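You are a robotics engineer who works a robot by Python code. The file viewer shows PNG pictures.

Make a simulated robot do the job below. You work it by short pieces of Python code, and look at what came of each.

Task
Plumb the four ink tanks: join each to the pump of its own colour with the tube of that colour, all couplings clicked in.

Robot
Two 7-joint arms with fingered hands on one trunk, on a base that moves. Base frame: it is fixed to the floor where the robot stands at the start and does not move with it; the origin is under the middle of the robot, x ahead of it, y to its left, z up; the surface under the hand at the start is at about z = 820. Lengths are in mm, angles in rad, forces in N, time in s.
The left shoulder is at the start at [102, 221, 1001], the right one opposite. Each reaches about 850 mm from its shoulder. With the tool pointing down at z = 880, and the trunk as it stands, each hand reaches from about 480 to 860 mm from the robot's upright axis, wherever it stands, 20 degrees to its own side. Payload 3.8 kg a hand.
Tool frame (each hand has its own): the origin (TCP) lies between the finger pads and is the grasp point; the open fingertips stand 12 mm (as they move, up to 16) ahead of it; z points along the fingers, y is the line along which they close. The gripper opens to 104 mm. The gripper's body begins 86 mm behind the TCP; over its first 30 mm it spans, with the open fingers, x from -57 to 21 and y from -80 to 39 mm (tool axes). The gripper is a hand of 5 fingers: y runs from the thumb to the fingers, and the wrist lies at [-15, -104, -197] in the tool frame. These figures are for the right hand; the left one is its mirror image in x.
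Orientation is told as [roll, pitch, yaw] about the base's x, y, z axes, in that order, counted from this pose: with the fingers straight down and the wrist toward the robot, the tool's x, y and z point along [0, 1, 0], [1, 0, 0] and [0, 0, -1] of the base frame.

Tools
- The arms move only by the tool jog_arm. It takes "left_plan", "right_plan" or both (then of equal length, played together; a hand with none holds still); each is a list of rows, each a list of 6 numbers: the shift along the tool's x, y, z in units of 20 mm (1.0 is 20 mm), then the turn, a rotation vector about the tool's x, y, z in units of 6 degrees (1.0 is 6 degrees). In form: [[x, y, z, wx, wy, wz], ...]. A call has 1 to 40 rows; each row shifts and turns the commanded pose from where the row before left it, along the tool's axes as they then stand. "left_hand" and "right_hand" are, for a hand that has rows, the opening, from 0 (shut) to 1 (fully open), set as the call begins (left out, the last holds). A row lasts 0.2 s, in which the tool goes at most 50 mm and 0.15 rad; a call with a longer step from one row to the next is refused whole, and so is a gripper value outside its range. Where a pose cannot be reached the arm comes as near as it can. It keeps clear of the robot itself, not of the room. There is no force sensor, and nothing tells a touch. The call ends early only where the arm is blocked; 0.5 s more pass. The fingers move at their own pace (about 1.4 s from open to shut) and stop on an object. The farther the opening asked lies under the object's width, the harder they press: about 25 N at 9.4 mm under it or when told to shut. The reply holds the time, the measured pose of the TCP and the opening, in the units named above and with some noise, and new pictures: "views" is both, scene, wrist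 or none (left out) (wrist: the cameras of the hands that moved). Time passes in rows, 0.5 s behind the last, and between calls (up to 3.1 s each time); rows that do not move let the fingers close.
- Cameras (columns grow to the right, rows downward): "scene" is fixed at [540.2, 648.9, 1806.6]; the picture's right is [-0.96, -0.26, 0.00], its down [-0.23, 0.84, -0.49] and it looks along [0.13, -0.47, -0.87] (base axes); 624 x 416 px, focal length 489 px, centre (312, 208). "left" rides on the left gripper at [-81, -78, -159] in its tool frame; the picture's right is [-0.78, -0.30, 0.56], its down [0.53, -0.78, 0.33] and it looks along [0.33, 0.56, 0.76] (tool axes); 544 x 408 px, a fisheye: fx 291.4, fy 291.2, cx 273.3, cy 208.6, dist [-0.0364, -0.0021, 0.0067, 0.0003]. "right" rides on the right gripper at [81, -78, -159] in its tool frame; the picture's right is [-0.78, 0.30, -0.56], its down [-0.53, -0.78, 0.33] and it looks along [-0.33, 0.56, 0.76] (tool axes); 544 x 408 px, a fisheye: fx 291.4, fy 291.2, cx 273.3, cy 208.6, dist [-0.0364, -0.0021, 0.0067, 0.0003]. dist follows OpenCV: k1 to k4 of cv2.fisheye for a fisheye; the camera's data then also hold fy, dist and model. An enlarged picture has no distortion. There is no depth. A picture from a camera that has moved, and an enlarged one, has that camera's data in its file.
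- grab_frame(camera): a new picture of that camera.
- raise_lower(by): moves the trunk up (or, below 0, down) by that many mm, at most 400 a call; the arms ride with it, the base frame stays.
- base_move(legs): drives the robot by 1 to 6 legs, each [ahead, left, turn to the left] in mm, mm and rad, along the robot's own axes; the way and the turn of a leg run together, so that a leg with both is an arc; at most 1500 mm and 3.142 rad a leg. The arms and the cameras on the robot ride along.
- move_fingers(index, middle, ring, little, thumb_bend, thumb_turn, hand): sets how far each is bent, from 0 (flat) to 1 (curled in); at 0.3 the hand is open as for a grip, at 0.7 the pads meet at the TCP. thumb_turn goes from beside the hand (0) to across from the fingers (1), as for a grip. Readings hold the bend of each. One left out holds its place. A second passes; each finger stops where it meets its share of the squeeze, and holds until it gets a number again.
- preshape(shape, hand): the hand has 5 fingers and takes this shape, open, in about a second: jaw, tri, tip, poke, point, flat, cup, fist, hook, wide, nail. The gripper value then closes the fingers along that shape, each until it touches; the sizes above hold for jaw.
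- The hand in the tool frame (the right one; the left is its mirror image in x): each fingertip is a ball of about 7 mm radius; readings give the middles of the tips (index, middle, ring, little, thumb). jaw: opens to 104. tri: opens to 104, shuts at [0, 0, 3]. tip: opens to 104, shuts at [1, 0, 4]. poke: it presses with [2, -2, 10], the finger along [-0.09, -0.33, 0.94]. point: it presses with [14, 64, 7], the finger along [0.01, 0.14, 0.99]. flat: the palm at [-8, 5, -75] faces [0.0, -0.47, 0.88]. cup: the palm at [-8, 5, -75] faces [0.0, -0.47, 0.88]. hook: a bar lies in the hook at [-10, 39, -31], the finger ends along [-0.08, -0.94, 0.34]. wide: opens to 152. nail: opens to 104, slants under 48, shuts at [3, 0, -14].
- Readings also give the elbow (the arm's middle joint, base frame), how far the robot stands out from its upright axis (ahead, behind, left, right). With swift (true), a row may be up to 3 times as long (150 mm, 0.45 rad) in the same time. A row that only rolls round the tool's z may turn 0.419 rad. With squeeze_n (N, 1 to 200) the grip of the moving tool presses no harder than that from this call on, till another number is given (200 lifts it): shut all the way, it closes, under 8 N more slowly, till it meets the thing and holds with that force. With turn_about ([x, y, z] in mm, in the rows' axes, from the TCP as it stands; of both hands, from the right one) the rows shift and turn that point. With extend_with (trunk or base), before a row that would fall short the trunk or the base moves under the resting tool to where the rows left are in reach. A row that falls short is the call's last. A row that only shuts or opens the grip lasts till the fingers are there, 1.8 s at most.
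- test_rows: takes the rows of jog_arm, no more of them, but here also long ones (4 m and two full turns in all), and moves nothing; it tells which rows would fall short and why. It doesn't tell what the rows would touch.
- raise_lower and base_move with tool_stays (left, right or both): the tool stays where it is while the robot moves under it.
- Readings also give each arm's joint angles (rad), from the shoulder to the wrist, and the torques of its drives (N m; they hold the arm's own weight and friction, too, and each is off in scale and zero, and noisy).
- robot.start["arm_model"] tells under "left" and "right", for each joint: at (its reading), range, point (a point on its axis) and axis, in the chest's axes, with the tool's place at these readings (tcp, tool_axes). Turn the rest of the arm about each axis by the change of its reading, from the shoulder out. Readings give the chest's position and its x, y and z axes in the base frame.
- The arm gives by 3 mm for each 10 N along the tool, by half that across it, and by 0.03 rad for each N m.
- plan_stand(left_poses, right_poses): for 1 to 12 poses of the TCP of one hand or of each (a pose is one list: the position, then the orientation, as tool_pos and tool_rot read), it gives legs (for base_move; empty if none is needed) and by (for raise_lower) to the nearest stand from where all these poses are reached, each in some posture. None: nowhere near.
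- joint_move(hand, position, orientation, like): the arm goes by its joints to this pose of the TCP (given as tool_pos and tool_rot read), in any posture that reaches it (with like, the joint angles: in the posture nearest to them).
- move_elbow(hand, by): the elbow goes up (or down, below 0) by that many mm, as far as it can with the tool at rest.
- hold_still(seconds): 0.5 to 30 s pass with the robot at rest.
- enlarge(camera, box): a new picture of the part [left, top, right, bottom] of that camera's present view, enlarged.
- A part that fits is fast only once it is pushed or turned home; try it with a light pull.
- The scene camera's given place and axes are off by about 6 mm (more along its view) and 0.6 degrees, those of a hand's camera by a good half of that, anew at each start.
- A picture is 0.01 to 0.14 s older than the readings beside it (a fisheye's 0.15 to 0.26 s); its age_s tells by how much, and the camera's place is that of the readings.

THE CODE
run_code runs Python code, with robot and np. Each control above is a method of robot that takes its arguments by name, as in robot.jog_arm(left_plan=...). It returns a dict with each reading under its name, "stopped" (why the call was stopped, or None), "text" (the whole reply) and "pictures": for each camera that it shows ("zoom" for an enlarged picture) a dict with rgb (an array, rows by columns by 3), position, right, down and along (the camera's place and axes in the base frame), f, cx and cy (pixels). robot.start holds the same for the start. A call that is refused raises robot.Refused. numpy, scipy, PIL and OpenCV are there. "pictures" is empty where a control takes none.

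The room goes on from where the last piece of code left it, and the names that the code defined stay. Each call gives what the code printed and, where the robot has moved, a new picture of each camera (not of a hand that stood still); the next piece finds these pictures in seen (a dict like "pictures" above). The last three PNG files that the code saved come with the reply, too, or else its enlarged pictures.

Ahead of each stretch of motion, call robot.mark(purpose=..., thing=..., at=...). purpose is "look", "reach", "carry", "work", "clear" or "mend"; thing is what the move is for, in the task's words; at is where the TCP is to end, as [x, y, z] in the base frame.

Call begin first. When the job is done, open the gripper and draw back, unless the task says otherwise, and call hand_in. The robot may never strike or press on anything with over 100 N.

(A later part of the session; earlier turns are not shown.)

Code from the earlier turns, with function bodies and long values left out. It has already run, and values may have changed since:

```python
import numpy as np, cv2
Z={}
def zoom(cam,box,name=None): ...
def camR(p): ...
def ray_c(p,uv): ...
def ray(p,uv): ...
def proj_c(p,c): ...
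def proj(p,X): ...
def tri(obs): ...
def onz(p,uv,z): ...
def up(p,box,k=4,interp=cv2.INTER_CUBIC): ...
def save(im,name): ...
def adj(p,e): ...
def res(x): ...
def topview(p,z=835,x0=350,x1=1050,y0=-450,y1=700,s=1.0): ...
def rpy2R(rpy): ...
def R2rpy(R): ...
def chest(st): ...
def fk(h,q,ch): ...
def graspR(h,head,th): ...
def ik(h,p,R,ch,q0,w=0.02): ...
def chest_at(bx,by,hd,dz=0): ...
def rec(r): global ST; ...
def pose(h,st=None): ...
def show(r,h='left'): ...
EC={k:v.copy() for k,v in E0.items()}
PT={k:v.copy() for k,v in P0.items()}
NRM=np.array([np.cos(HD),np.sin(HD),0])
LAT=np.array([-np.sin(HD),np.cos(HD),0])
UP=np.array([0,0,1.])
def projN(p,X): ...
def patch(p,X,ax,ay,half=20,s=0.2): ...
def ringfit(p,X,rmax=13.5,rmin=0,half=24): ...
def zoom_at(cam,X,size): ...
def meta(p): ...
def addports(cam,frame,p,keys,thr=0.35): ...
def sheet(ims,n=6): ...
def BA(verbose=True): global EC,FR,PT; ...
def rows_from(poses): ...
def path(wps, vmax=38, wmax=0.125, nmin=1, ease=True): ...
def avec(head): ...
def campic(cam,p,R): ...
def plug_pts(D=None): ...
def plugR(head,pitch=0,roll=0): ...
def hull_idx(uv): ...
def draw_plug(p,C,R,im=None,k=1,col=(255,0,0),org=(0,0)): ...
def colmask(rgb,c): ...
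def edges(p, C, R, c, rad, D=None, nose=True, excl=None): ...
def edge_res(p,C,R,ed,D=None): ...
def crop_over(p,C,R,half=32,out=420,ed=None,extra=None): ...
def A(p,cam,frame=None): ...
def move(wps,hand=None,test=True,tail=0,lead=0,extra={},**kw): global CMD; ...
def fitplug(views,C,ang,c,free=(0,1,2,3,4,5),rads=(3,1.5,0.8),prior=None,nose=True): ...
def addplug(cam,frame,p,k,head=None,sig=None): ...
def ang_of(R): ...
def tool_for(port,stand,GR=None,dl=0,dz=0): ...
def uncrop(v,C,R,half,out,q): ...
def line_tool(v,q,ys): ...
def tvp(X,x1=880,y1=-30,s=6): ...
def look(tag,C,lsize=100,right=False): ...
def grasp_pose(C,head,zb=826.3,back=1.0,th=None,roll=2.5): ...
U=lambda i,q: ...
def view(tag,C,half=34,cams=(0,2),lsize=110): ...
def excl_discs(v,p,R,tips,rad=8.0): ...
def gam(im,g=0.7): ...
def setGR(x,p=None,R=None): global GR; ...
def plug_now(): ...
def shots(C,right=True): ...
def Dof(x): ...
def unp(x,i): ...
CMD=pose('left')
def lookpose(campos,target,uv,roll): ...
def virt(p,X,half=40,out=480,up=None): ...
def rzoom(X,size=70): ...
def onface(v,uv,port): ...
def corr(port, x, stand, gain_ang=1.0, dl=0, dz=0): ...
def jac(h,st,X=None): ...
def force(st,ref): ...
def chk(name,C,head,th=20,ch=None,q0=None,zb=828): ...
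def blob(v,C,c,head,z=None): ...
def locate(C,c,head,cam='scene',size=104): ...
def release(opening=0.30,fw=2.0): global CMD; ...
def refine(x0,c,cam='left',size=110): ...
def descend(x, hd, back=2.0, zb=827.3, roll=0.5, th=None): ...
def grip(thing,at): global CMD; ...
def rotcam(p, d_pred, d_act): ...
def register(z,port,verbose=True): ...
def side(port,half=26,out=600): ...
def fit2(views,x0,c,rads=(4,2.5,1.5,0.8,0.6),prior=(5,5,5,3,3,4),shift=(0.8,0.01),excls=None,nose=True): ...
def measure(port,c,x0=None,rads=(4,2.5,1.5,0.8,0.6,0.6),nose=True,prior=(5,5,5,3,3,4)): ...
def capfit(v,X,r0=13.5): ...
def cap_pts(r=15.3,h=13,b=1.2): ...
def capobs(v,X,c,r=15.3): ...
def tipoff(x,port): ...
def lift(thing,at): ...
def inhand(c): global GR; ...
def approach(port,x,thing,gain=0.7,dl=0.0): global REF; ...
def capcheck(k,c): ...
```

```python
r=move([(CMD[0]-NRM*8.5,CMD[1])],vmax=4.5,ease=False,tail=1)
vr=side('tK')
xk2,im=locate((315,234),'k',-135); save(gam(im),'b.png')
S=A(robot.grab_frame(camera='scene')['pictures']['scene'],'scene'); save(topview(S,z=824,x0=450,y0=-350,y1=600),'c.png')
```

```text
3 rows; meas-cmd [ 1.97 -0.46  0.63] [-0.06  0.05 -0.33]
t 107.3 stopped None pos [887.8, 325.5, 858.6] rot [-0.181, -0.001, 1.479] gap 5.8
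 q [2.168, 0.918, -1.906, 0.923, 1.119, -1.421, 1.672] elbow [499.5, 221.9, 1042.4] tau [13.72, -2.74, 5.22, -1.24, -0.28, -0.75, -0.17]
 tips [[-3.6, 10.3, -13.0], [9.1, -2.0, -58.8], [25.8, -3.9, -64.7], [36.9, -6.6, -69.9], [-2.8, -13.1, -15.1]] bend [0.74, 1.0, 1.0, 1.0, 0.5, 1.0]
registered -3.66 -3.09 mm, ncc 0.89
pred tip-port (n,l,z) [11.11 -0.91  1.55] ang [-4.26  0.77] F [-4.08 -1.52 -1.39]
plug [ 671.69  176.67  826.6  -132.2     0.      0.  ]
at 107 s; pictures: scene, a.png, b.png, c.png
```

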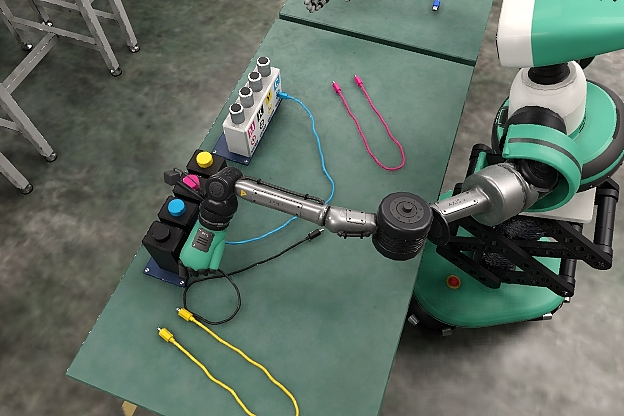

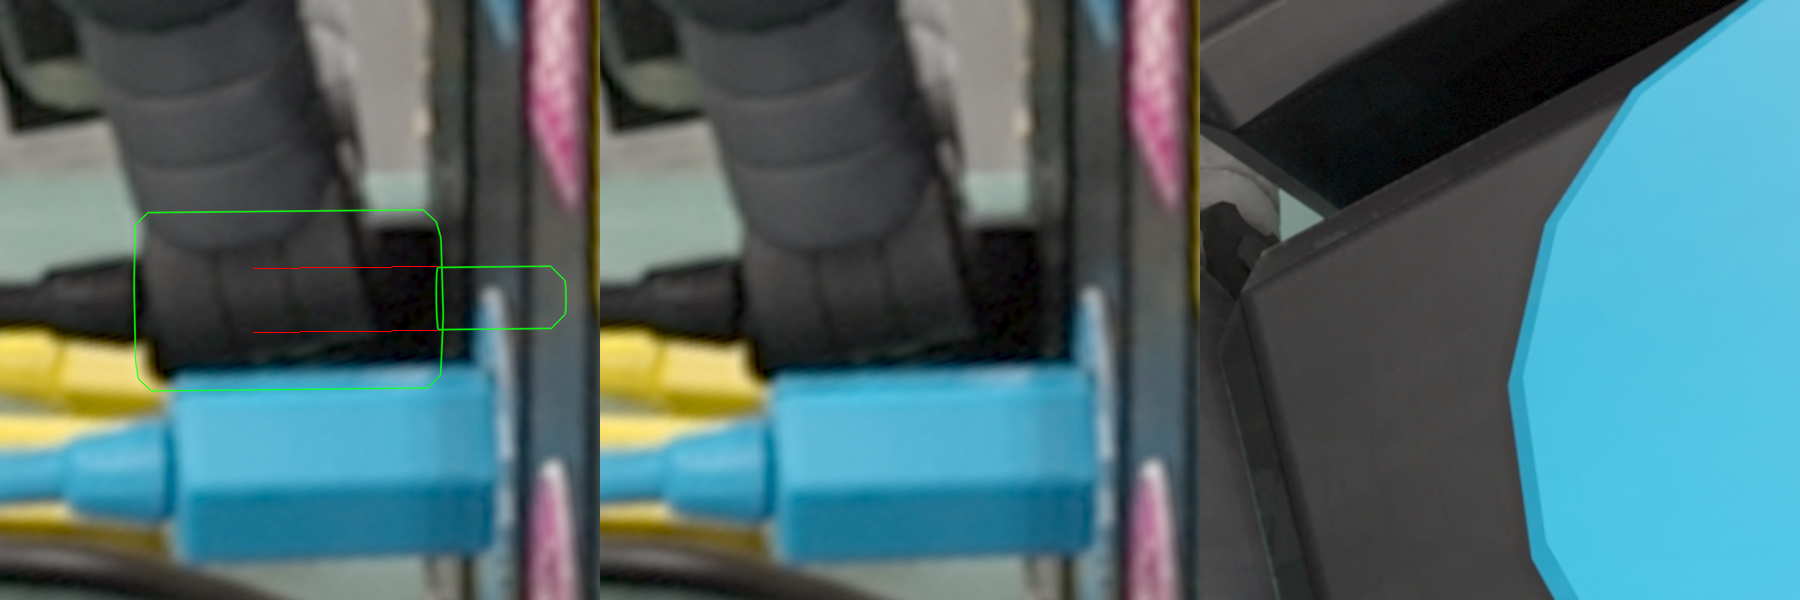

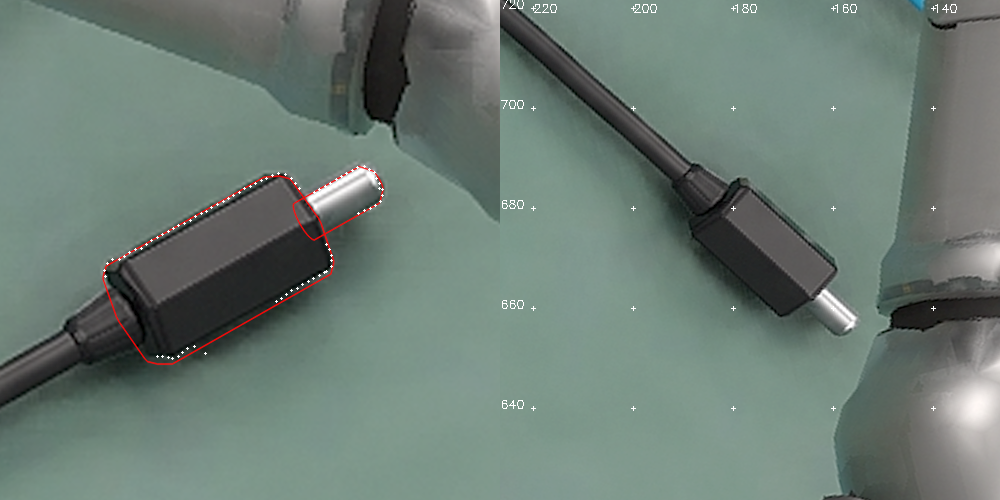

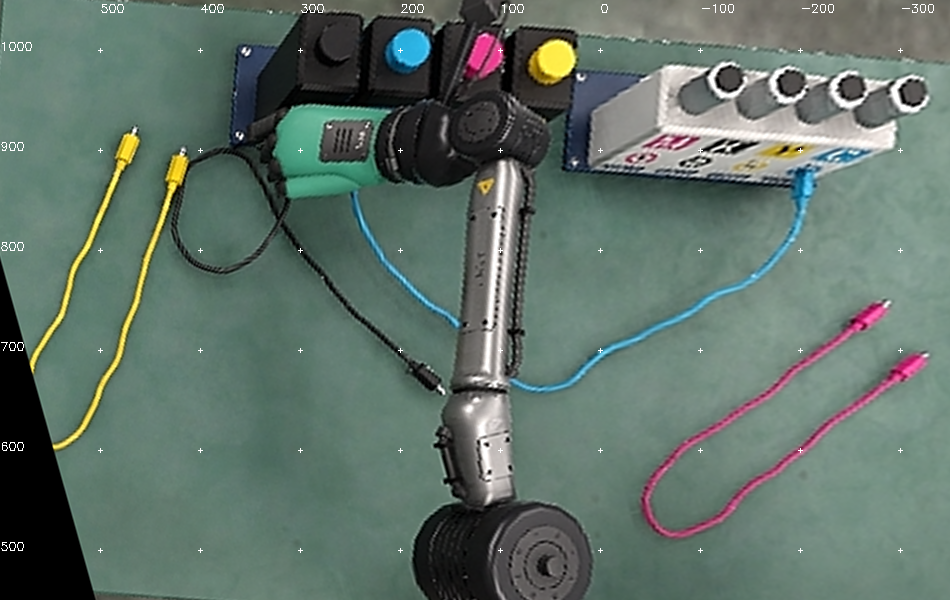

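```python
r=release()
hd=xk2[3]; G=grasp_pose(xk2[:3],hd,zb=827.3,back=2.0,roll=0.5)
robot.mark(purpose='reach',thing='black tube, second coupling',at=[float(v) for v in G[0]])
r=move([(np.array([815,300,912.]),graspR('left',-35,16)),(np.array([715,215,890.]),graspR('left',-105,20)),(G[0]+[0,0,32],G[1])],wmax=0.135,tail=1)
x,im=refine(xk2,'k')
zp=register(rzoom(PT['tK']-NRM*12),'tK')
save(gam(np.hstack([im,virt(zp,PT['tK']-NRM*12,half=30,out=500)['rgb']]),0.6),'a.png')
```

```text
t 108.8 stopped None pos [874.7, 326.7, 886.9] rot [-0.179, -0.002, 1.481] gap 30.7
 q [2.225, 0.963, -1.885, 0.993, 1.096, -1.487, 1.658] elbow [486.3, 234.6, 1053.1] tau [13.84, -4.47, 6.01, -1.24, -0.59, 0.11, -0.05]
 tips [[-2.2, 23.5, -14.2], [9.1, -3.7, -47.7], [25.0, -6.9, -58.8], [35.9, -8.3, -63.1], [-1.9, -24.1, -14.5]] bend [0.7, 0.93, 0.97, 0.97, 0.5, 1.0]
19 rows; meas-cmd [-0.49 -0.89  0.53] [ 0.08 -0.09 -0.08]
t 112.8 stopped None pos [672.1, 174.5, 845.8] rot [-0.347, -0.009, -0.738] gap 30.7
 q [2.208, 1.646, -1.789, 1.676, 2.19, -1.288, -0.553] elbow [321.8, 321.7, 997.5] tau [6.78, -4.12, 8.08, -0.09, 0.77, 0.28, -0.04]
 tips [[-2.2, 23.5, -14.2], [9.1, -4.3, -46.8], [25.1, -7.0, -56.3], [35.7, -7.6, -62.0], [-1.9, -24.1, -14.5]] bend [0.7, 0.93, 0.95, 0.96, 0.5, 1.0]
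refined [ 672.29  182.24  826.6  -128.61    0.      0.  ] shift [0.6  5.57 0.   3.59]
registered -2.42 -3.02 mm, ncc 0.91
at 113 s; pictures: scene, left, a.png
```

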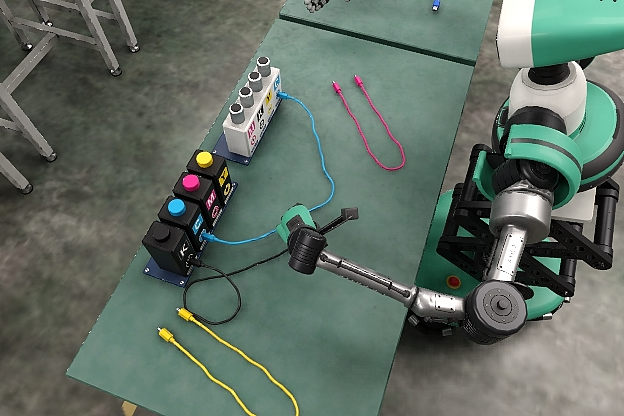

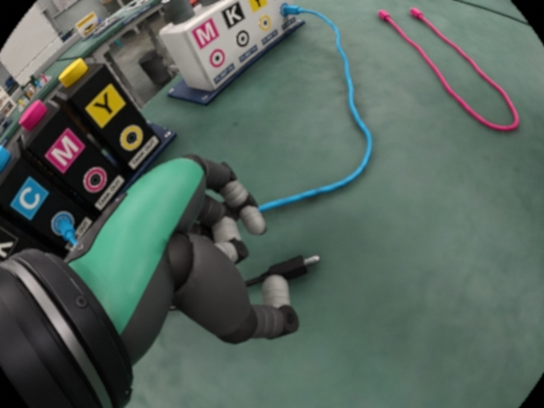

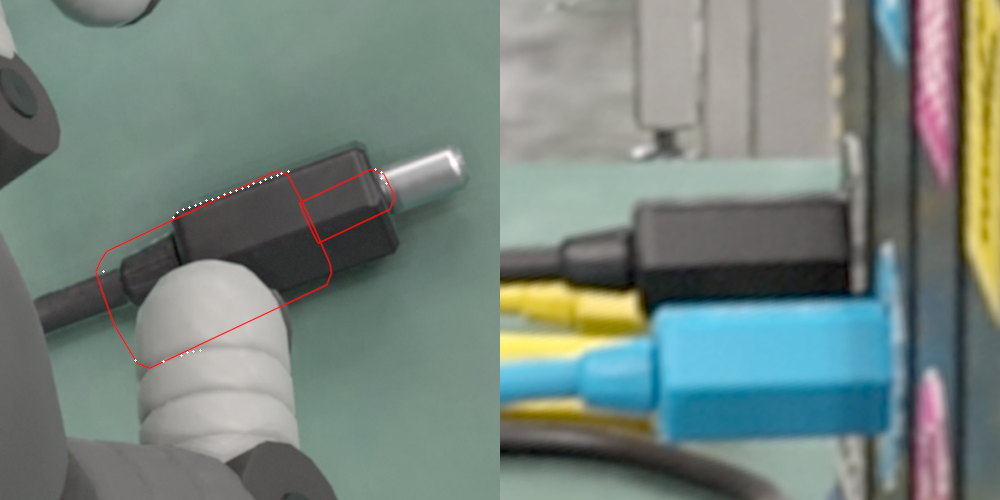

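```python
x0=np.r_[x[:3]+avec(x[3])*10.0,-132,0,0]
x,im=refine(x0,'k'); save(gam(im,0.6),'a.png')
```

```text
refined [ 666.35  175.17  826.6  -132.44    0.      0.  ] shift [ 0.3   0.74  0.   -0.44]
at 113 s; pictures: a.png
```

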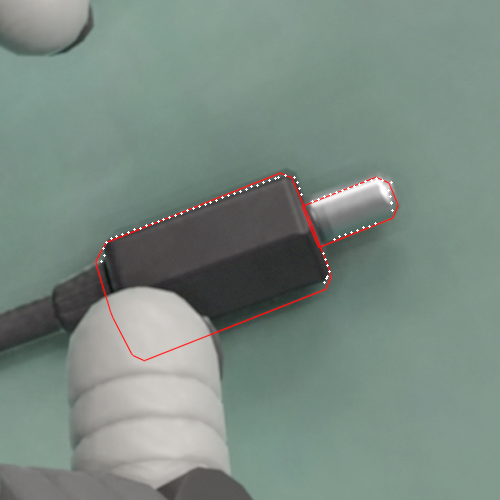

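```python
def shut(c):
    for i in range(2):
        if i==0: r=rec(robot.jog_arm(left_plan=[[0]*6],left_hand=0.0,squeeze_n=7))
        else: r=move([(CMD[0]+[0,0,0.9],CMD[1])],hand=0.0,extra=dict(squeeze_n=7),tail=2,ease=False)
        t=np.array(r['left_fingertips']); sep=t[0,1]-t[4,1]; print('shut: tips',t[0],t[4],'sep',round(sep,1),'z',r['left_tool_pos'][2])
        if sep<30: break
    return 22<sep<30
def pick(x,c,thing,at,back=1.5,zb=827.6,hd=None):
    r=descend(x,x[3] if hd is None else hd,back=back,zb=zb)
    p,R=pose('left'); d=p+R@np.array([-2.2,-0.6,-14])-x[:3]; al,le=d@avec(x[3]),d@avec(x[3]+90)
    print('pinch-plug along,left,up',round(al,1),round(le,1),round(d[2],1))
    if not(abs(al+back)<2.8 and abs(le)<3.5 and d[2]<4.3): print('not placed well'); return False
    if not shut(c): print('bad width'); return False
    lift(thing,at); return True
ok=pick(x,'k','black tube to the black pump',PT['pK']-NRM*40)
if ok: x=inhand('k')
```

```text
5 rows; meas-cmd [ 1.05 -0.46  0.73] [-0.   -0.1   0.28]
t 114.1 stopped None pos [668.2, 173.5, 814.3] rot [-0.348, -0.01, -0.736] gap 30.7
 q [2.155, 1.663, -1.822, 1.698, 2.196, -1.215, -0.599] elbow [313.6, 319.8, 993.7] tau [6.12, -3.72, 7.25, 0.66, 0.47, 0.16, -0.02]
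 tips [[-2.2, 23.5, -14.2], [9.6, -3.6, -47.8], [25.1, -7.0, -56.3], [35.7, -7.6, -62.0], [-1.9, -24.1, -14.5]] bend [0.7, 0.93, 0.95, 0.96, 0.5, 1.0]
pinch-plug along,left,up -2.7 1.7 1.6
shut: tips [ -2.7  13.4 -13.8] [ -2.7 -14.3 -15.8] sep 27.7 z 812.8
3 rows; meas-cmd [1.25 1.34 0.33] [ 0.07 -0.01  0.28]
t 116.7 stopped None pos [668.4, 175.3, 829.9] rot [-0.348, -0.008, -0.736] gap 10.6
 q [2.168, 1.663, -1.791, 1.696, 2.192, -1.251, -0.574] elbow [315.4, 320.5, 994.6] tau [7.17, -3.94, 8.67, -0.03, 0.83, 0.21, -0.03]
 tips [[-3.3, 11.7, -12.3], [7.9, -2.3, -57.3], [24.8, -4.9, -64.7], [36.5, -6.2, -69.8], [-3.3, -13.5, -14.6]] bend [0.74, 1.0, 1.0, 1.0, 0.5, 1.0]
5 rows; meas-cmd [ 0.35 -0.56 -1.47] [ 0.07 -0.01  0.28]
t 118.0 stopped None pos [667.5, 173.4, 844.1] rot [-0.348, -0.008, -0.736] gap 9.1
 q [2.178, 1.662, -1.759, 1.698, 2.189, -1.285, -0.546] elbow [317.3, 323.7, 995.2] tau [7.27, -3.31, 8.59, 0.37, 0.68, 0.27, -0.01]
 tips [[-3.6, 11.5, -13.9], [7.9, -2.3, -57.3], [25.9, -3.7, -64.7], [37.4, -5.9, -71.5], [-2.8, -11.8, -14.9]] bend [0.74, 1.0, 1.0, 1.0, 0.5, 1.0]
in hand: C [-0.77 -1.57 -9.92] tip [-24.36  -1.8   -4.75] theta_eff 12.4 yaw -0.5
at 118 s; pictures: scene, left, a.png
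```

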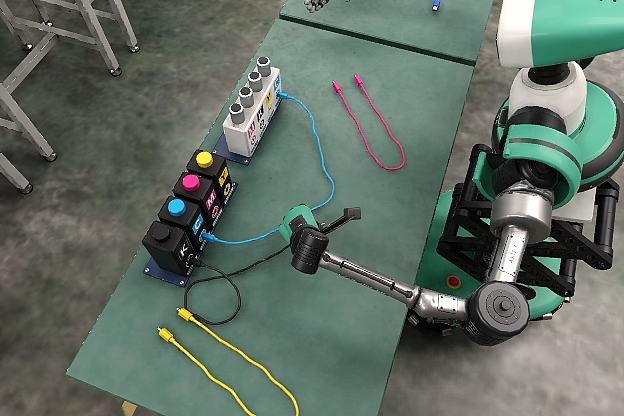

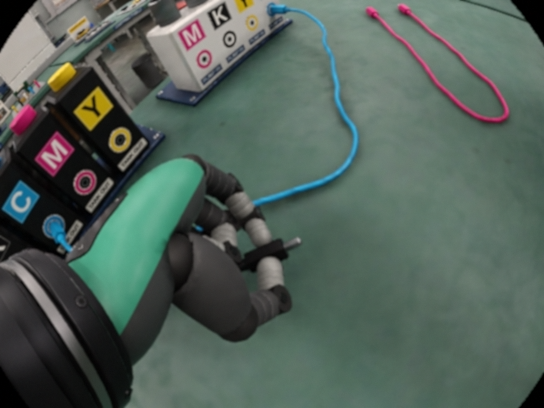

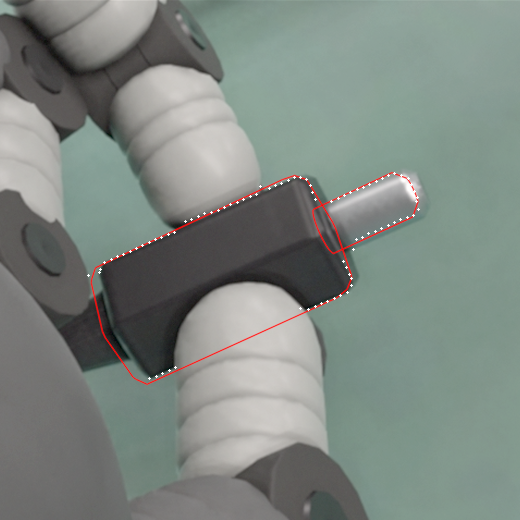

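```python
r=move([(np.array([680,90,880.]),graspR('left',-100,20)),(np.array([750,-10,885.]),graspR('left',-55,17))],vmax=24,tail=1); REF0=ST
print('F',force(ST,ST))
zs=zoom('scene',[165,205,295,335]); save(zs['rgb'],'a.png')
save(gam(virt(rzoom(np.array([830,280,860.]),90),[830,280,860.],half=110,out=600)['rgb'],0.6),'b.png')
```

```text
14 rows; meas-cmd [-0.5 -0.5 -1.3] [-0.1  -0.28  0.01]
t 121.3 stopped None pos [749.5, -10.5, 883.7] rot [-0.301, -0.003, 0.611] gap 9.0
 q [2.196, 1.148, -1.674, 2.147, 1.075, -1.478, 1.82] elbow [447.1, 268.0, 1038.5] tau [10.58, -2.37, 7.94, -1.27, -0.78, 0.18, -0.03]
 tips [[-3.6, 11.5, -13.9], [7.9, -2.3, -57.3], [25.9, -3.7, -64.7], [37.4, -5.9, -71.5], [-2.8, -11.8, -14.9]] bend [0.74, 1.0, 1.0, 1.0, 0.5, 1.0]
F [0. 0. 0.]
at 121 s; pictures: scene, left, a.png, b.png
```

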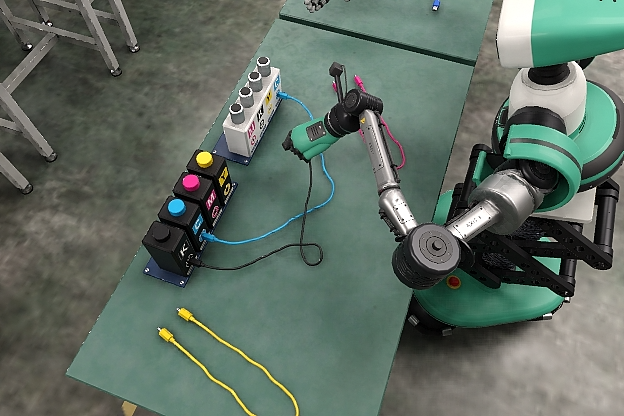

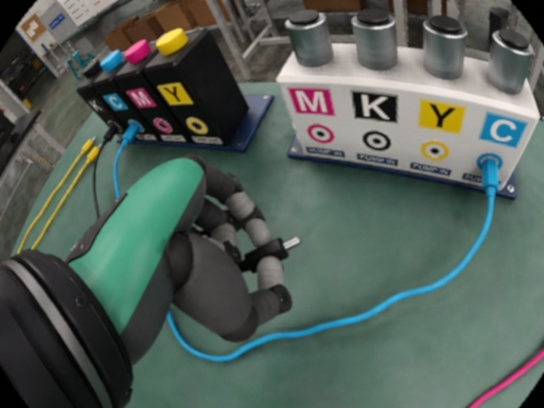

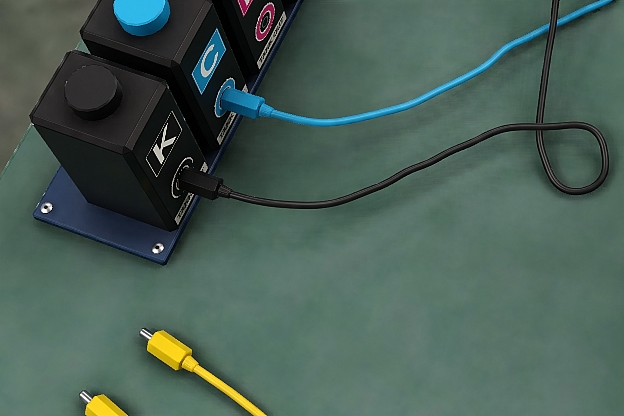

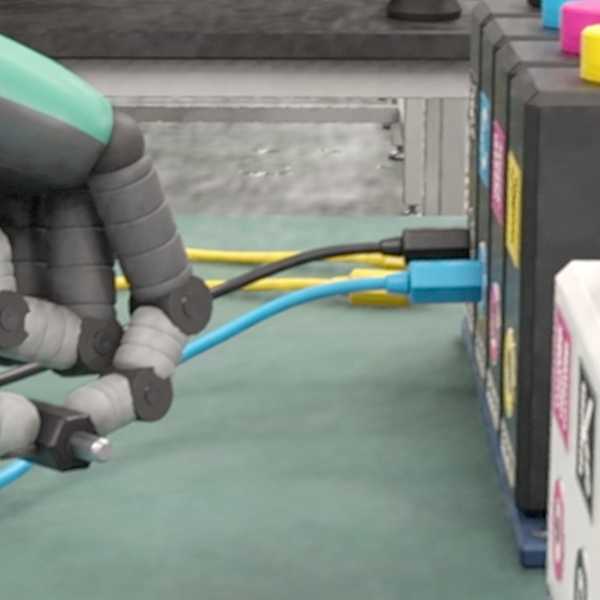

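```python
pz_=zoom('left',[290,80,470,190]); ims=addports('left',23,pz_,['pM','pK','pY']); BA(False); print(PT['pK'],PT['pC'],EC['left'][:3])
GR=dict(C=np.array([-1.4,-1.5,-9.8]),R=graspR('left',0,11.5).T@plugR(-0.5,0,-2))
Gp=tool_for('pK',19)
r=move([(np.array([800,-48,872.]),graspR('left',-22,14)),Gp],vmax=16,tail=2); REF=ST
x,V=measure('pK','k',rads=(3,2,1.5,0.8,0.6,0.6),prior=(4,4,4,2,2,4))
```

```text
[871.47 -61.25 867.43] [ 863.48 -164.97  867.38] [ 0.79  1.17 -0.06]
11 rows; meas-cmd [ 0.44 -0.29 -1.35] [-0.05 -0.13 -0.03]
t 123.7 stopped None pos [829.6, -56.5, 856.2] rot [-0.203, 0.0, 1.496] gap 8.8
 q [2.162, 0.435, -1.82, 1.353, 1.279, -1.885, 2.475] elbow [558.2, 100.0, 1062.0] tau [16.25, 0.09, 6.81, -1.52, -0.62, -0.39, 0.01]
 tips [[-2.9, 12.0, -13.3], [7.9, -2.3, -57.3], [25.9, -3.7, -64.7], [37.4, -5.9, -71.5], [-2.8, -11.8, -14.9]] bend [0.74, 1.0, 1.0, 1.0, 0.5, 1.0]
registered -0.85 -1.48 mm, ncc 0.95
[826.67 -58.37 867.02  -3.5    0.36  -1.38  -0.     0.     0.33  -0.  ]
in hand: C [  0.55  -2.08 -11.16] tip [-23.13  -1.75  -6.44] theta_eff 11.3 yaw 0.8
tip-port (n,l,z) [-20.74  -0.31  -0.26] dyaw 1.3 pitch 0.4
at 124 s; pictures: scene, left, a.png
```

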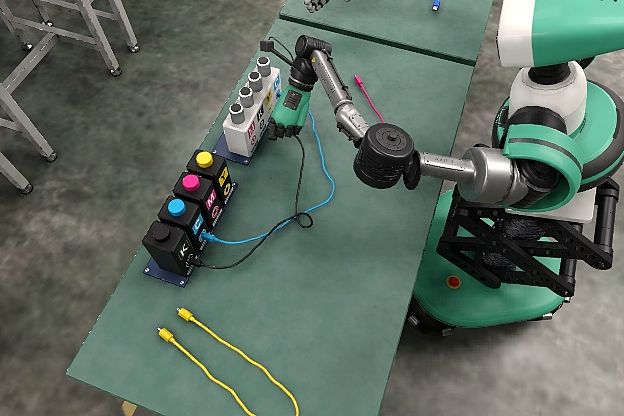

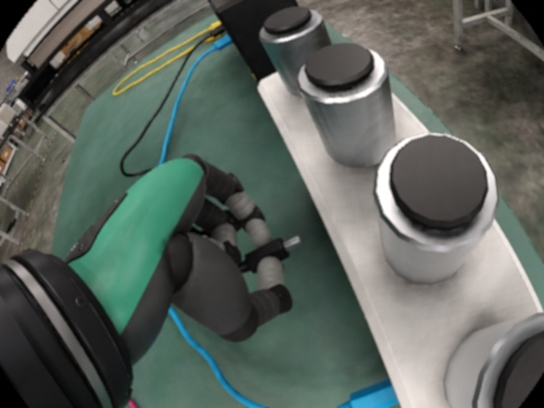

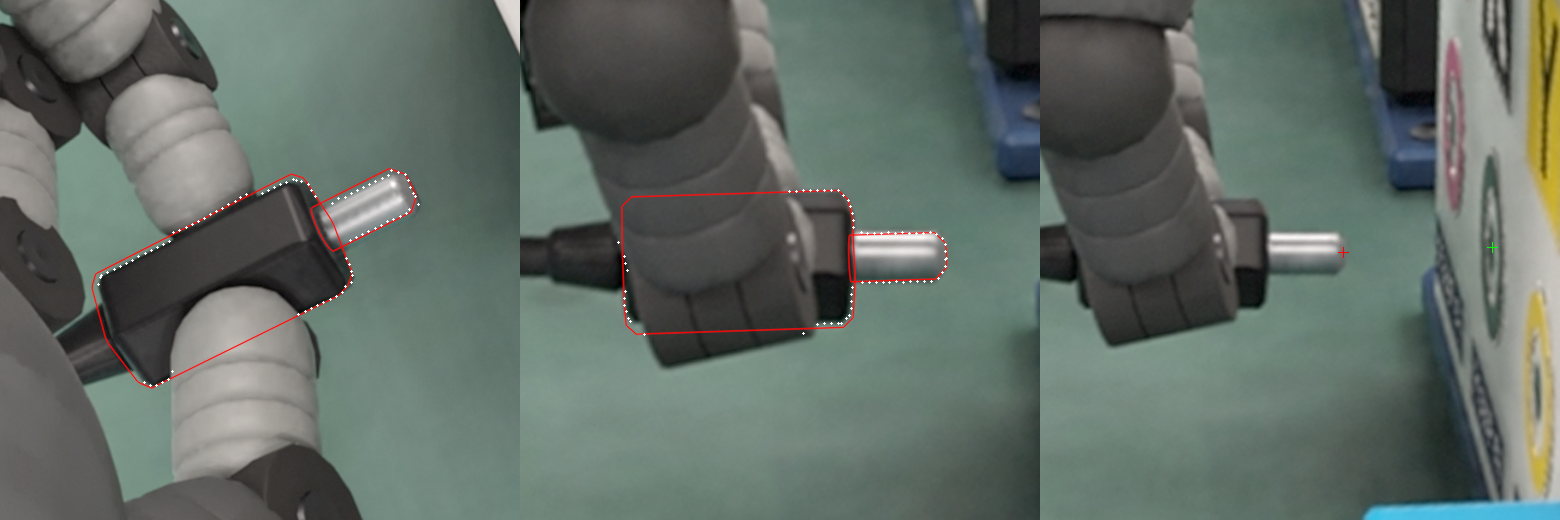

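```python
def approach(port,x,thing,gain=0.7,dl=0.0):
    global REF
    G1=corr(port,x,11,gain,dl=dl); G2=corr(port,x,4.0,gain,dl=dl)
    robot.mark(purpose='carry',thing=thing,at=[float(v) for v in G2[0]])
    r=move([G1,G2],vmax=7,tail=2); REF=ST
    return side(port)
vr=approach('pK',x,'black coupling to the black pump port',gain=0.5,dl=0.2)
```

```text
6 rows; meas-cmd [-1.19  1.05  0.13] [-0.09  0.1   0.09]
t 125.8 stopped None pos [844.7, -55.8, 858.0] rot [-0.196, 0.001, 1.487] gap 8.4
 q [2.149, 0.394, -1.817, 1.25, 1.265, -1.862, 2.405] elbow [560.5, 86.4, 1059.9] tau [16.83, 0.56, 6.36, -1.47, -0.64, -0.35, 0.06]
 tips [[-2.9, 12.0, -13.3], [7.9, -2.3, -57.3], [25.9, -3.7, -64.7], [37.4, -5.9, -71.5], [-2.8, -11.8, -14.9]] bend [0.74, 1.0, 1.0, 1.0, 0.5, 1.0]
registered -0.92 -1.93 mm, ncc 0.93
pred tip-port (n,l,z) [-5.69  1.46  1.39] ang [-4.02 -0.04] F [0. 0. 0.]
at 126 s; pictures: scene, left, a.png
```

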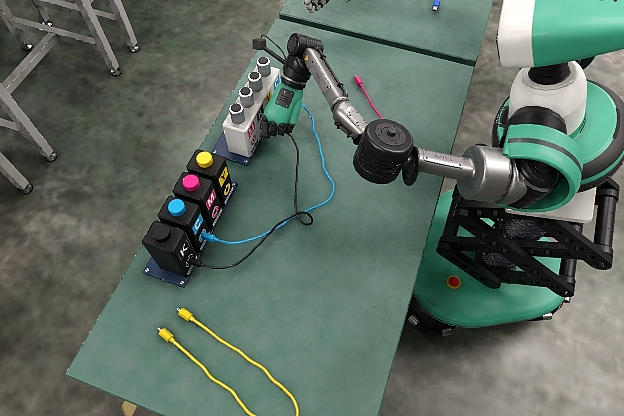

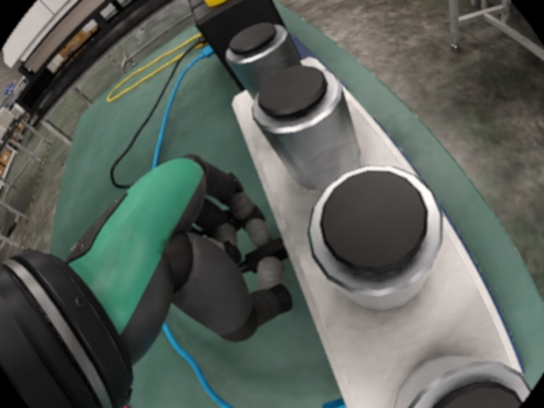

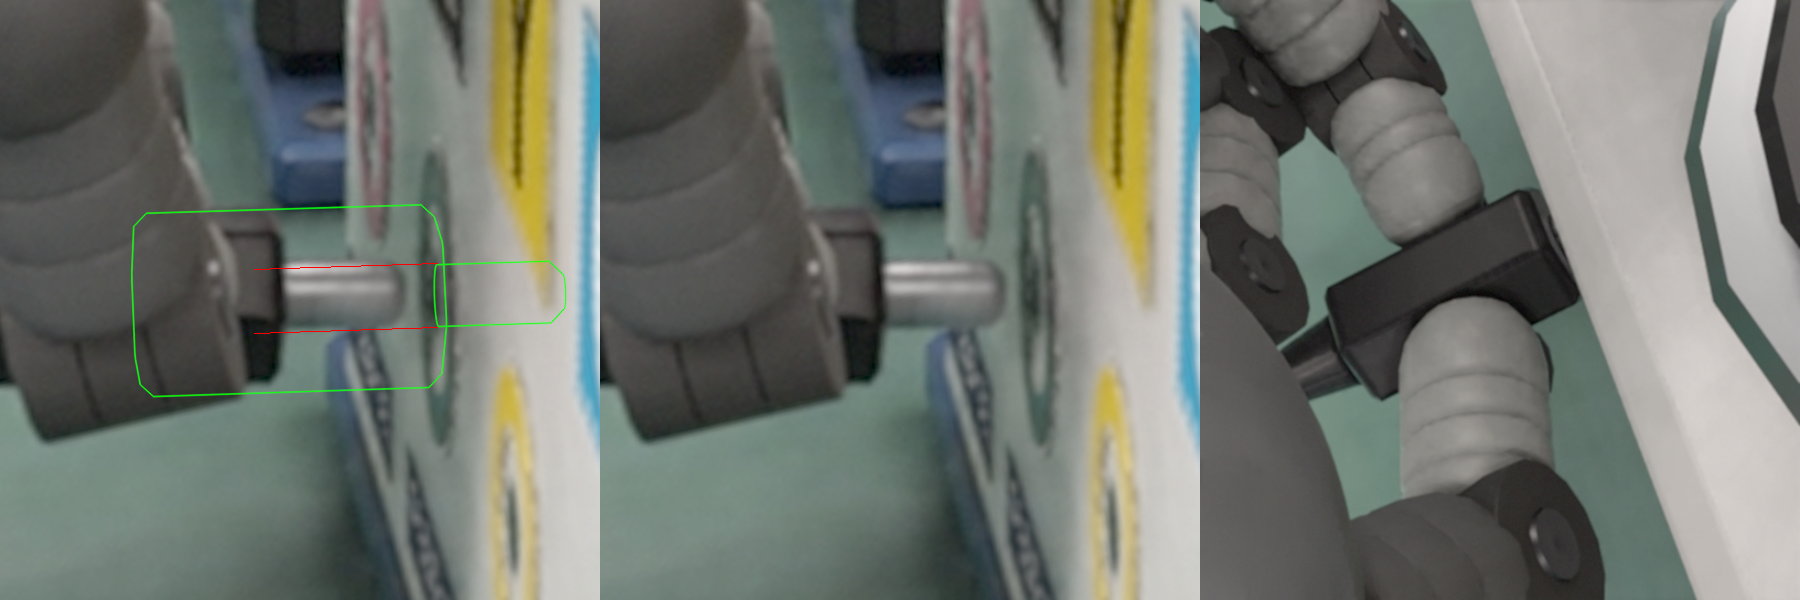

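```python
def start_in(port,thing,dl=0,dz=0,dist=8):
    robot.mark(purpose='work',thing=thing,at=[float(v) for v in CMD[0]+NRM*17])
    d=LAT*dl+UP*dz
    r=move([(CMD[0]+NRM*1.5+d,CMD[1]),(CMD[0]+NRM*dist+d,CMD[1])],vmax=3.0,tail=1); return side(port)
vr=start_in('pK','black coupling into the black pump port',dl=-0.4,dz=-0.1)
```

```text
6 rows; meas-cmd [-4.53  1.32  0.33] [-0.09  0.1   0.09]
t 127.9 stopped None pos [849.3, -56.6, 858.1] rot [-0.196, 0.001, 1.487] gap 8.4
 q [2.143, 0.38, -1.817, 1.218, 1.26, -1.857, 2.388] elbow [563.5, 83.1, 1064.4] tau [18.22, 0.49, 6.92, -2.82, -1.92, 1.09, 0.3]
 tips [[-2.9, 12.0, -13.3], [7.9, -2.3, -57.3], [25.9, -3.7, -64.7], [37.4, -5.9, -71.5], [-2.1, -11.8, -15.3]] bend [0.74, 1.0, 1.0, 1.0, 0.5, 1.0]
registered 0.44 -0.94 mm, ncc 0.9
pred tip-port (n,l,z) [-1.04  1.04  1.49] ang [-4.02 -0.04] F [ 8.67 -0.4   0.38]
at 128 s; pictures: scene, left, a.png
```

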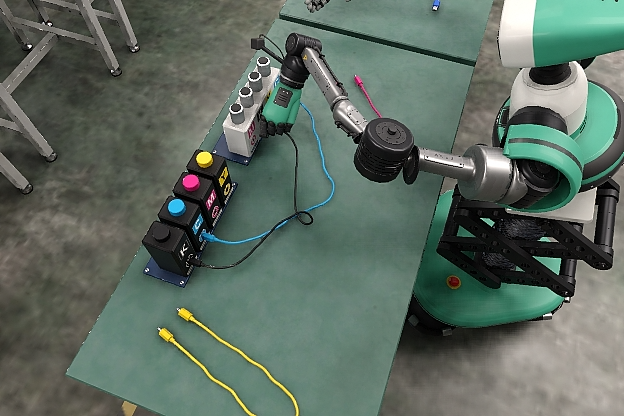

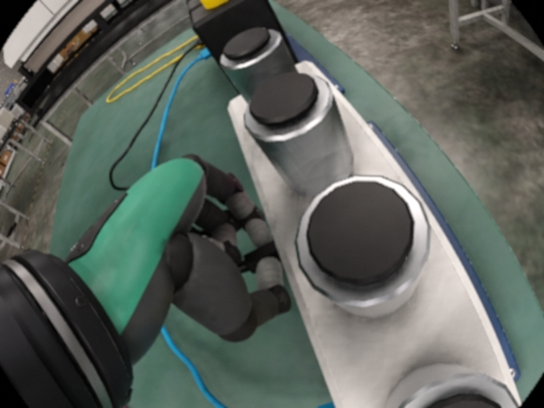

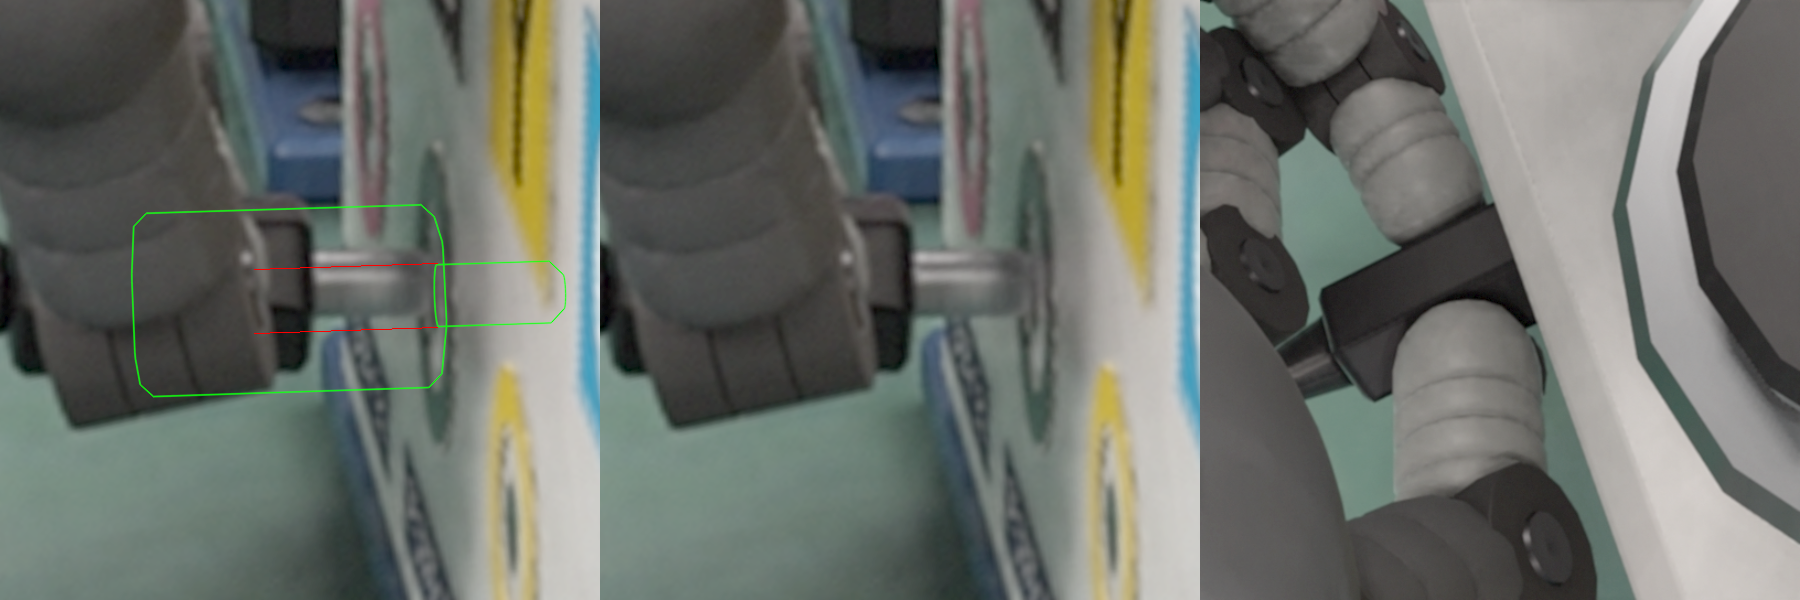

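```python
d=-LAT*0.6-UP*0.9; p0,R0_=CMD
pl=[CMD,(p0-NRM*4.5,R0_),(p0-NRM*4.8+d,R0_),(p0-NRM*4.8+d,R0_),(p0-NRM*2.5+d,R0_),(p0+d,R0_),(p0+d,R0_)]
r=rec(robot.jog_arm(left_plan=rows_from(pl))); CMD=pl[-1]; show(r); vr=side('pK')
```

```text
t 129.4 stopped None pos [851.2, -56.9, 856.2] rot [-0.194, 0.001, 1.489] gap 8.3
 q [2.14, 0.377, -1.815, 1.211, 1.257, -1.855, 2.386] elbow [564.7, 82.9, 1061.7] tau [18.26, 0.17, 6.87, -2.62, -1.82, 1.09, 0.18]
 tips [[-2.9, 12.0, -13.3], [7.9, -2.3, -57.3], [25.9, -3.7, -64.7], [37.4, -5.9, -71.5], [-2.1, -11.8, -15.3]] bend [0.74, 1.0, 1.0, 1.0, 0.5, 1.0]
registered 0.64 -0.58 mm, ncc 0.89
pred tip-port (n,l,z) [ 0.9   0.94 -0.45] ang [-3.9  -0.16] F [ 8.18 -0.79  0.32]
at 129 s; pictures: scene, a.png
```

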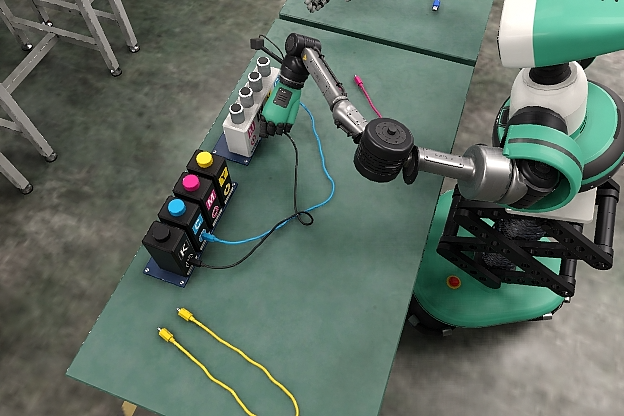

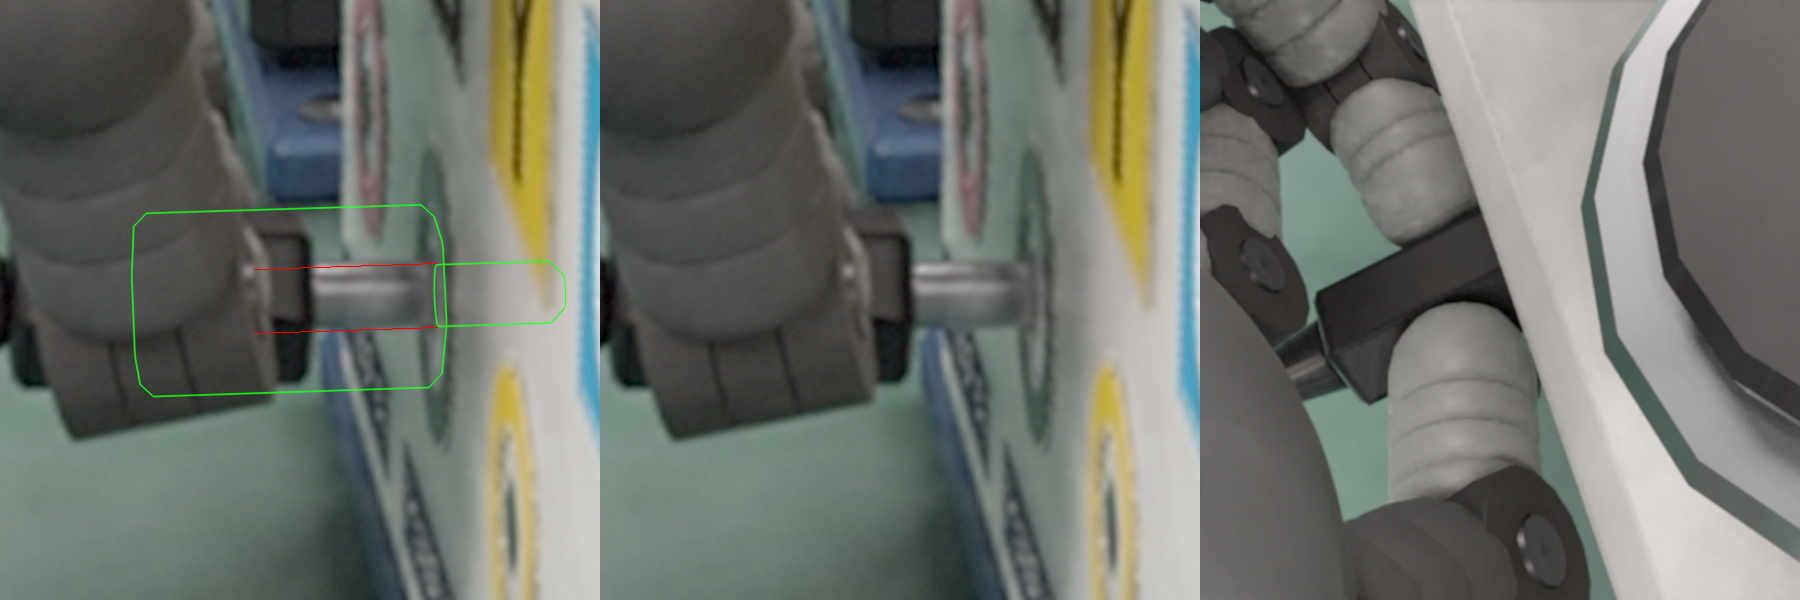

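```python
def discfit(v,X,r0=11.0,dark=True):
    s=0.1; im,g=patch(v,X,-LAT,-NRM,half=24,s=s); f=cv2.GaussianBlur(im.astype('f4').mean(2),(0,0),1.5); return im,f,g
mot={k:PT[k]+NRM*33+UP*103 for k in ['pM','pK','pY','pC']}
Vm=[A(Z['r_pump'],'right',0),A(Z['l_pump'],'left',0),A(Z['s_pump'],'scene')]
obs={'pM':[(249,97),(86.5,270),(193,158)],'pK':[(333,175),(152,217),(240,78)],'pY':[(410,248),(224,161),None],'pC':[(486,322),(302,98.5),None]}
for k,o in obs.items():
    X,e=tri([(v,q) for v,q in zip(Vm,o) if q]); print(k,np.array([(X-PT[k])@v for v in (NRM,LAT,UP)]),e); mot[k]=X
vl=A(robot.grab_frame(camera='left')['pictures']['left'],'left')
zs=A(zoom_at('scene',mot['pK'],104),'scene')
mm={k:PT[k]+NRM*((mot['pK']-PT['pK'])@NRM)+UP*(mot['pK'][2]-PT['pK'][2]) for k in mot}
ims=[]
for v,k in [(Vm[0],'pK'),(Vm[1],'pK'),(zs,'pK'),(vl,'pK'),(Vm[0],'pY'),(Vm[1],'pY'),(zs,'pY'),(vl,'pY')]:
    im=discfit(v,mm[k])[0]; cv2.drawMarker(im,(240,240),(0,255,0),0,20); cv2.circle(im,(240,240),120,(0,255,0),1); cv2.circle(im,(240,240),165,(0,255,0),1); ims.append(im)
save(gam(sheet(ims,4)),'a.png')
```

```text
pM [ 30.85  -0.28 103.52] [0.8, 1.0, 0.5]
pK [ 30.59   0.1  104.22] [0.5, 0.6, 0.1]
pY [ 25.4    2.4  107.42] [0.8, 0.8]
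pC [ 29.46   0.31 104.35] [0.3, 0.3]
at 129 s; pictures: a.png
```

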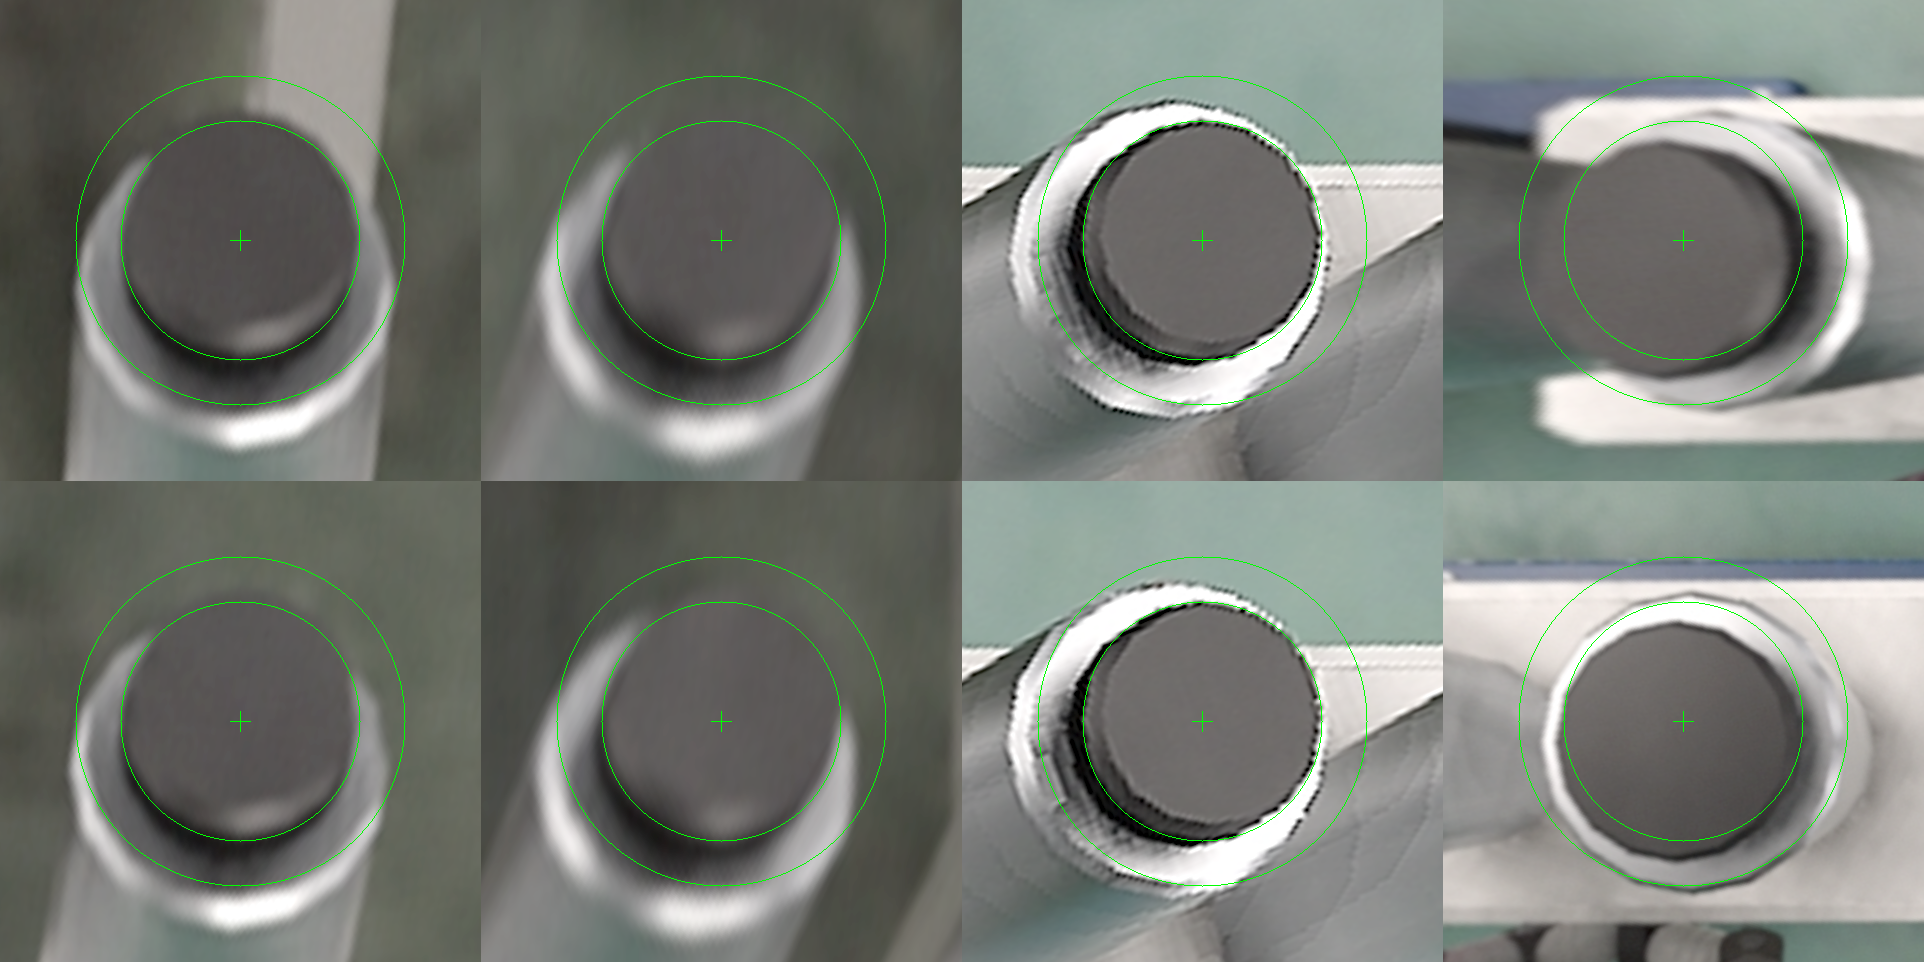

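```python
def retry(port,dl,dz,back=4.8):
    global CMD
    d=LAT*dl+UP*dz; p0,R0_=CMD
    pl=[CMD,(p0-NRM*(back-0.3),R0_),(p0-NRM*back+d,R0_),(p0-NRM*back+d,R0_),(p0-NRM*back/2+d,R0_),(p0+d,R0_),(p0+d,R0_)]
    r=rec(robot.jog_arm(left_plan=rows_from(pl))); CMD=pl[-1]; show(r); return side(port)
vr=retry('pK',1.4,-0.6)
```

```text
t 130.9 stopped None pos [851.8, -56.9, 856.8] rot [-0.194, 0.001, 1.487] gap 8.4
 q [2.136, 0.374, -1.831, 1.204, 1.264, -1.841, 2.386] elbow [560.6, 81.4, 1061.8] tau [18.67, 0.3, 7.14, -2.73, -1.88, 1.11, 0.28]
 tips [[-3.6, 10.5, -14.6], [7.9, -2.3, -57.3], [25.9, -3.7, -64.7], [37.4, -5.9, -71.5], [-0.5, -11.7, -14.6]] bend [0.74, 1.0, 1.0, 1.0, 0.5, 1.0]
registered 0.72 -1.33 mm, ncc 0.88
pred tip-port (n,l,z) [1.5  0.95 0.15] ang [-4.02 -0.16] F [ 8.42 -0.86  0.96]
at 131 s; pictures: scene, a.png
```

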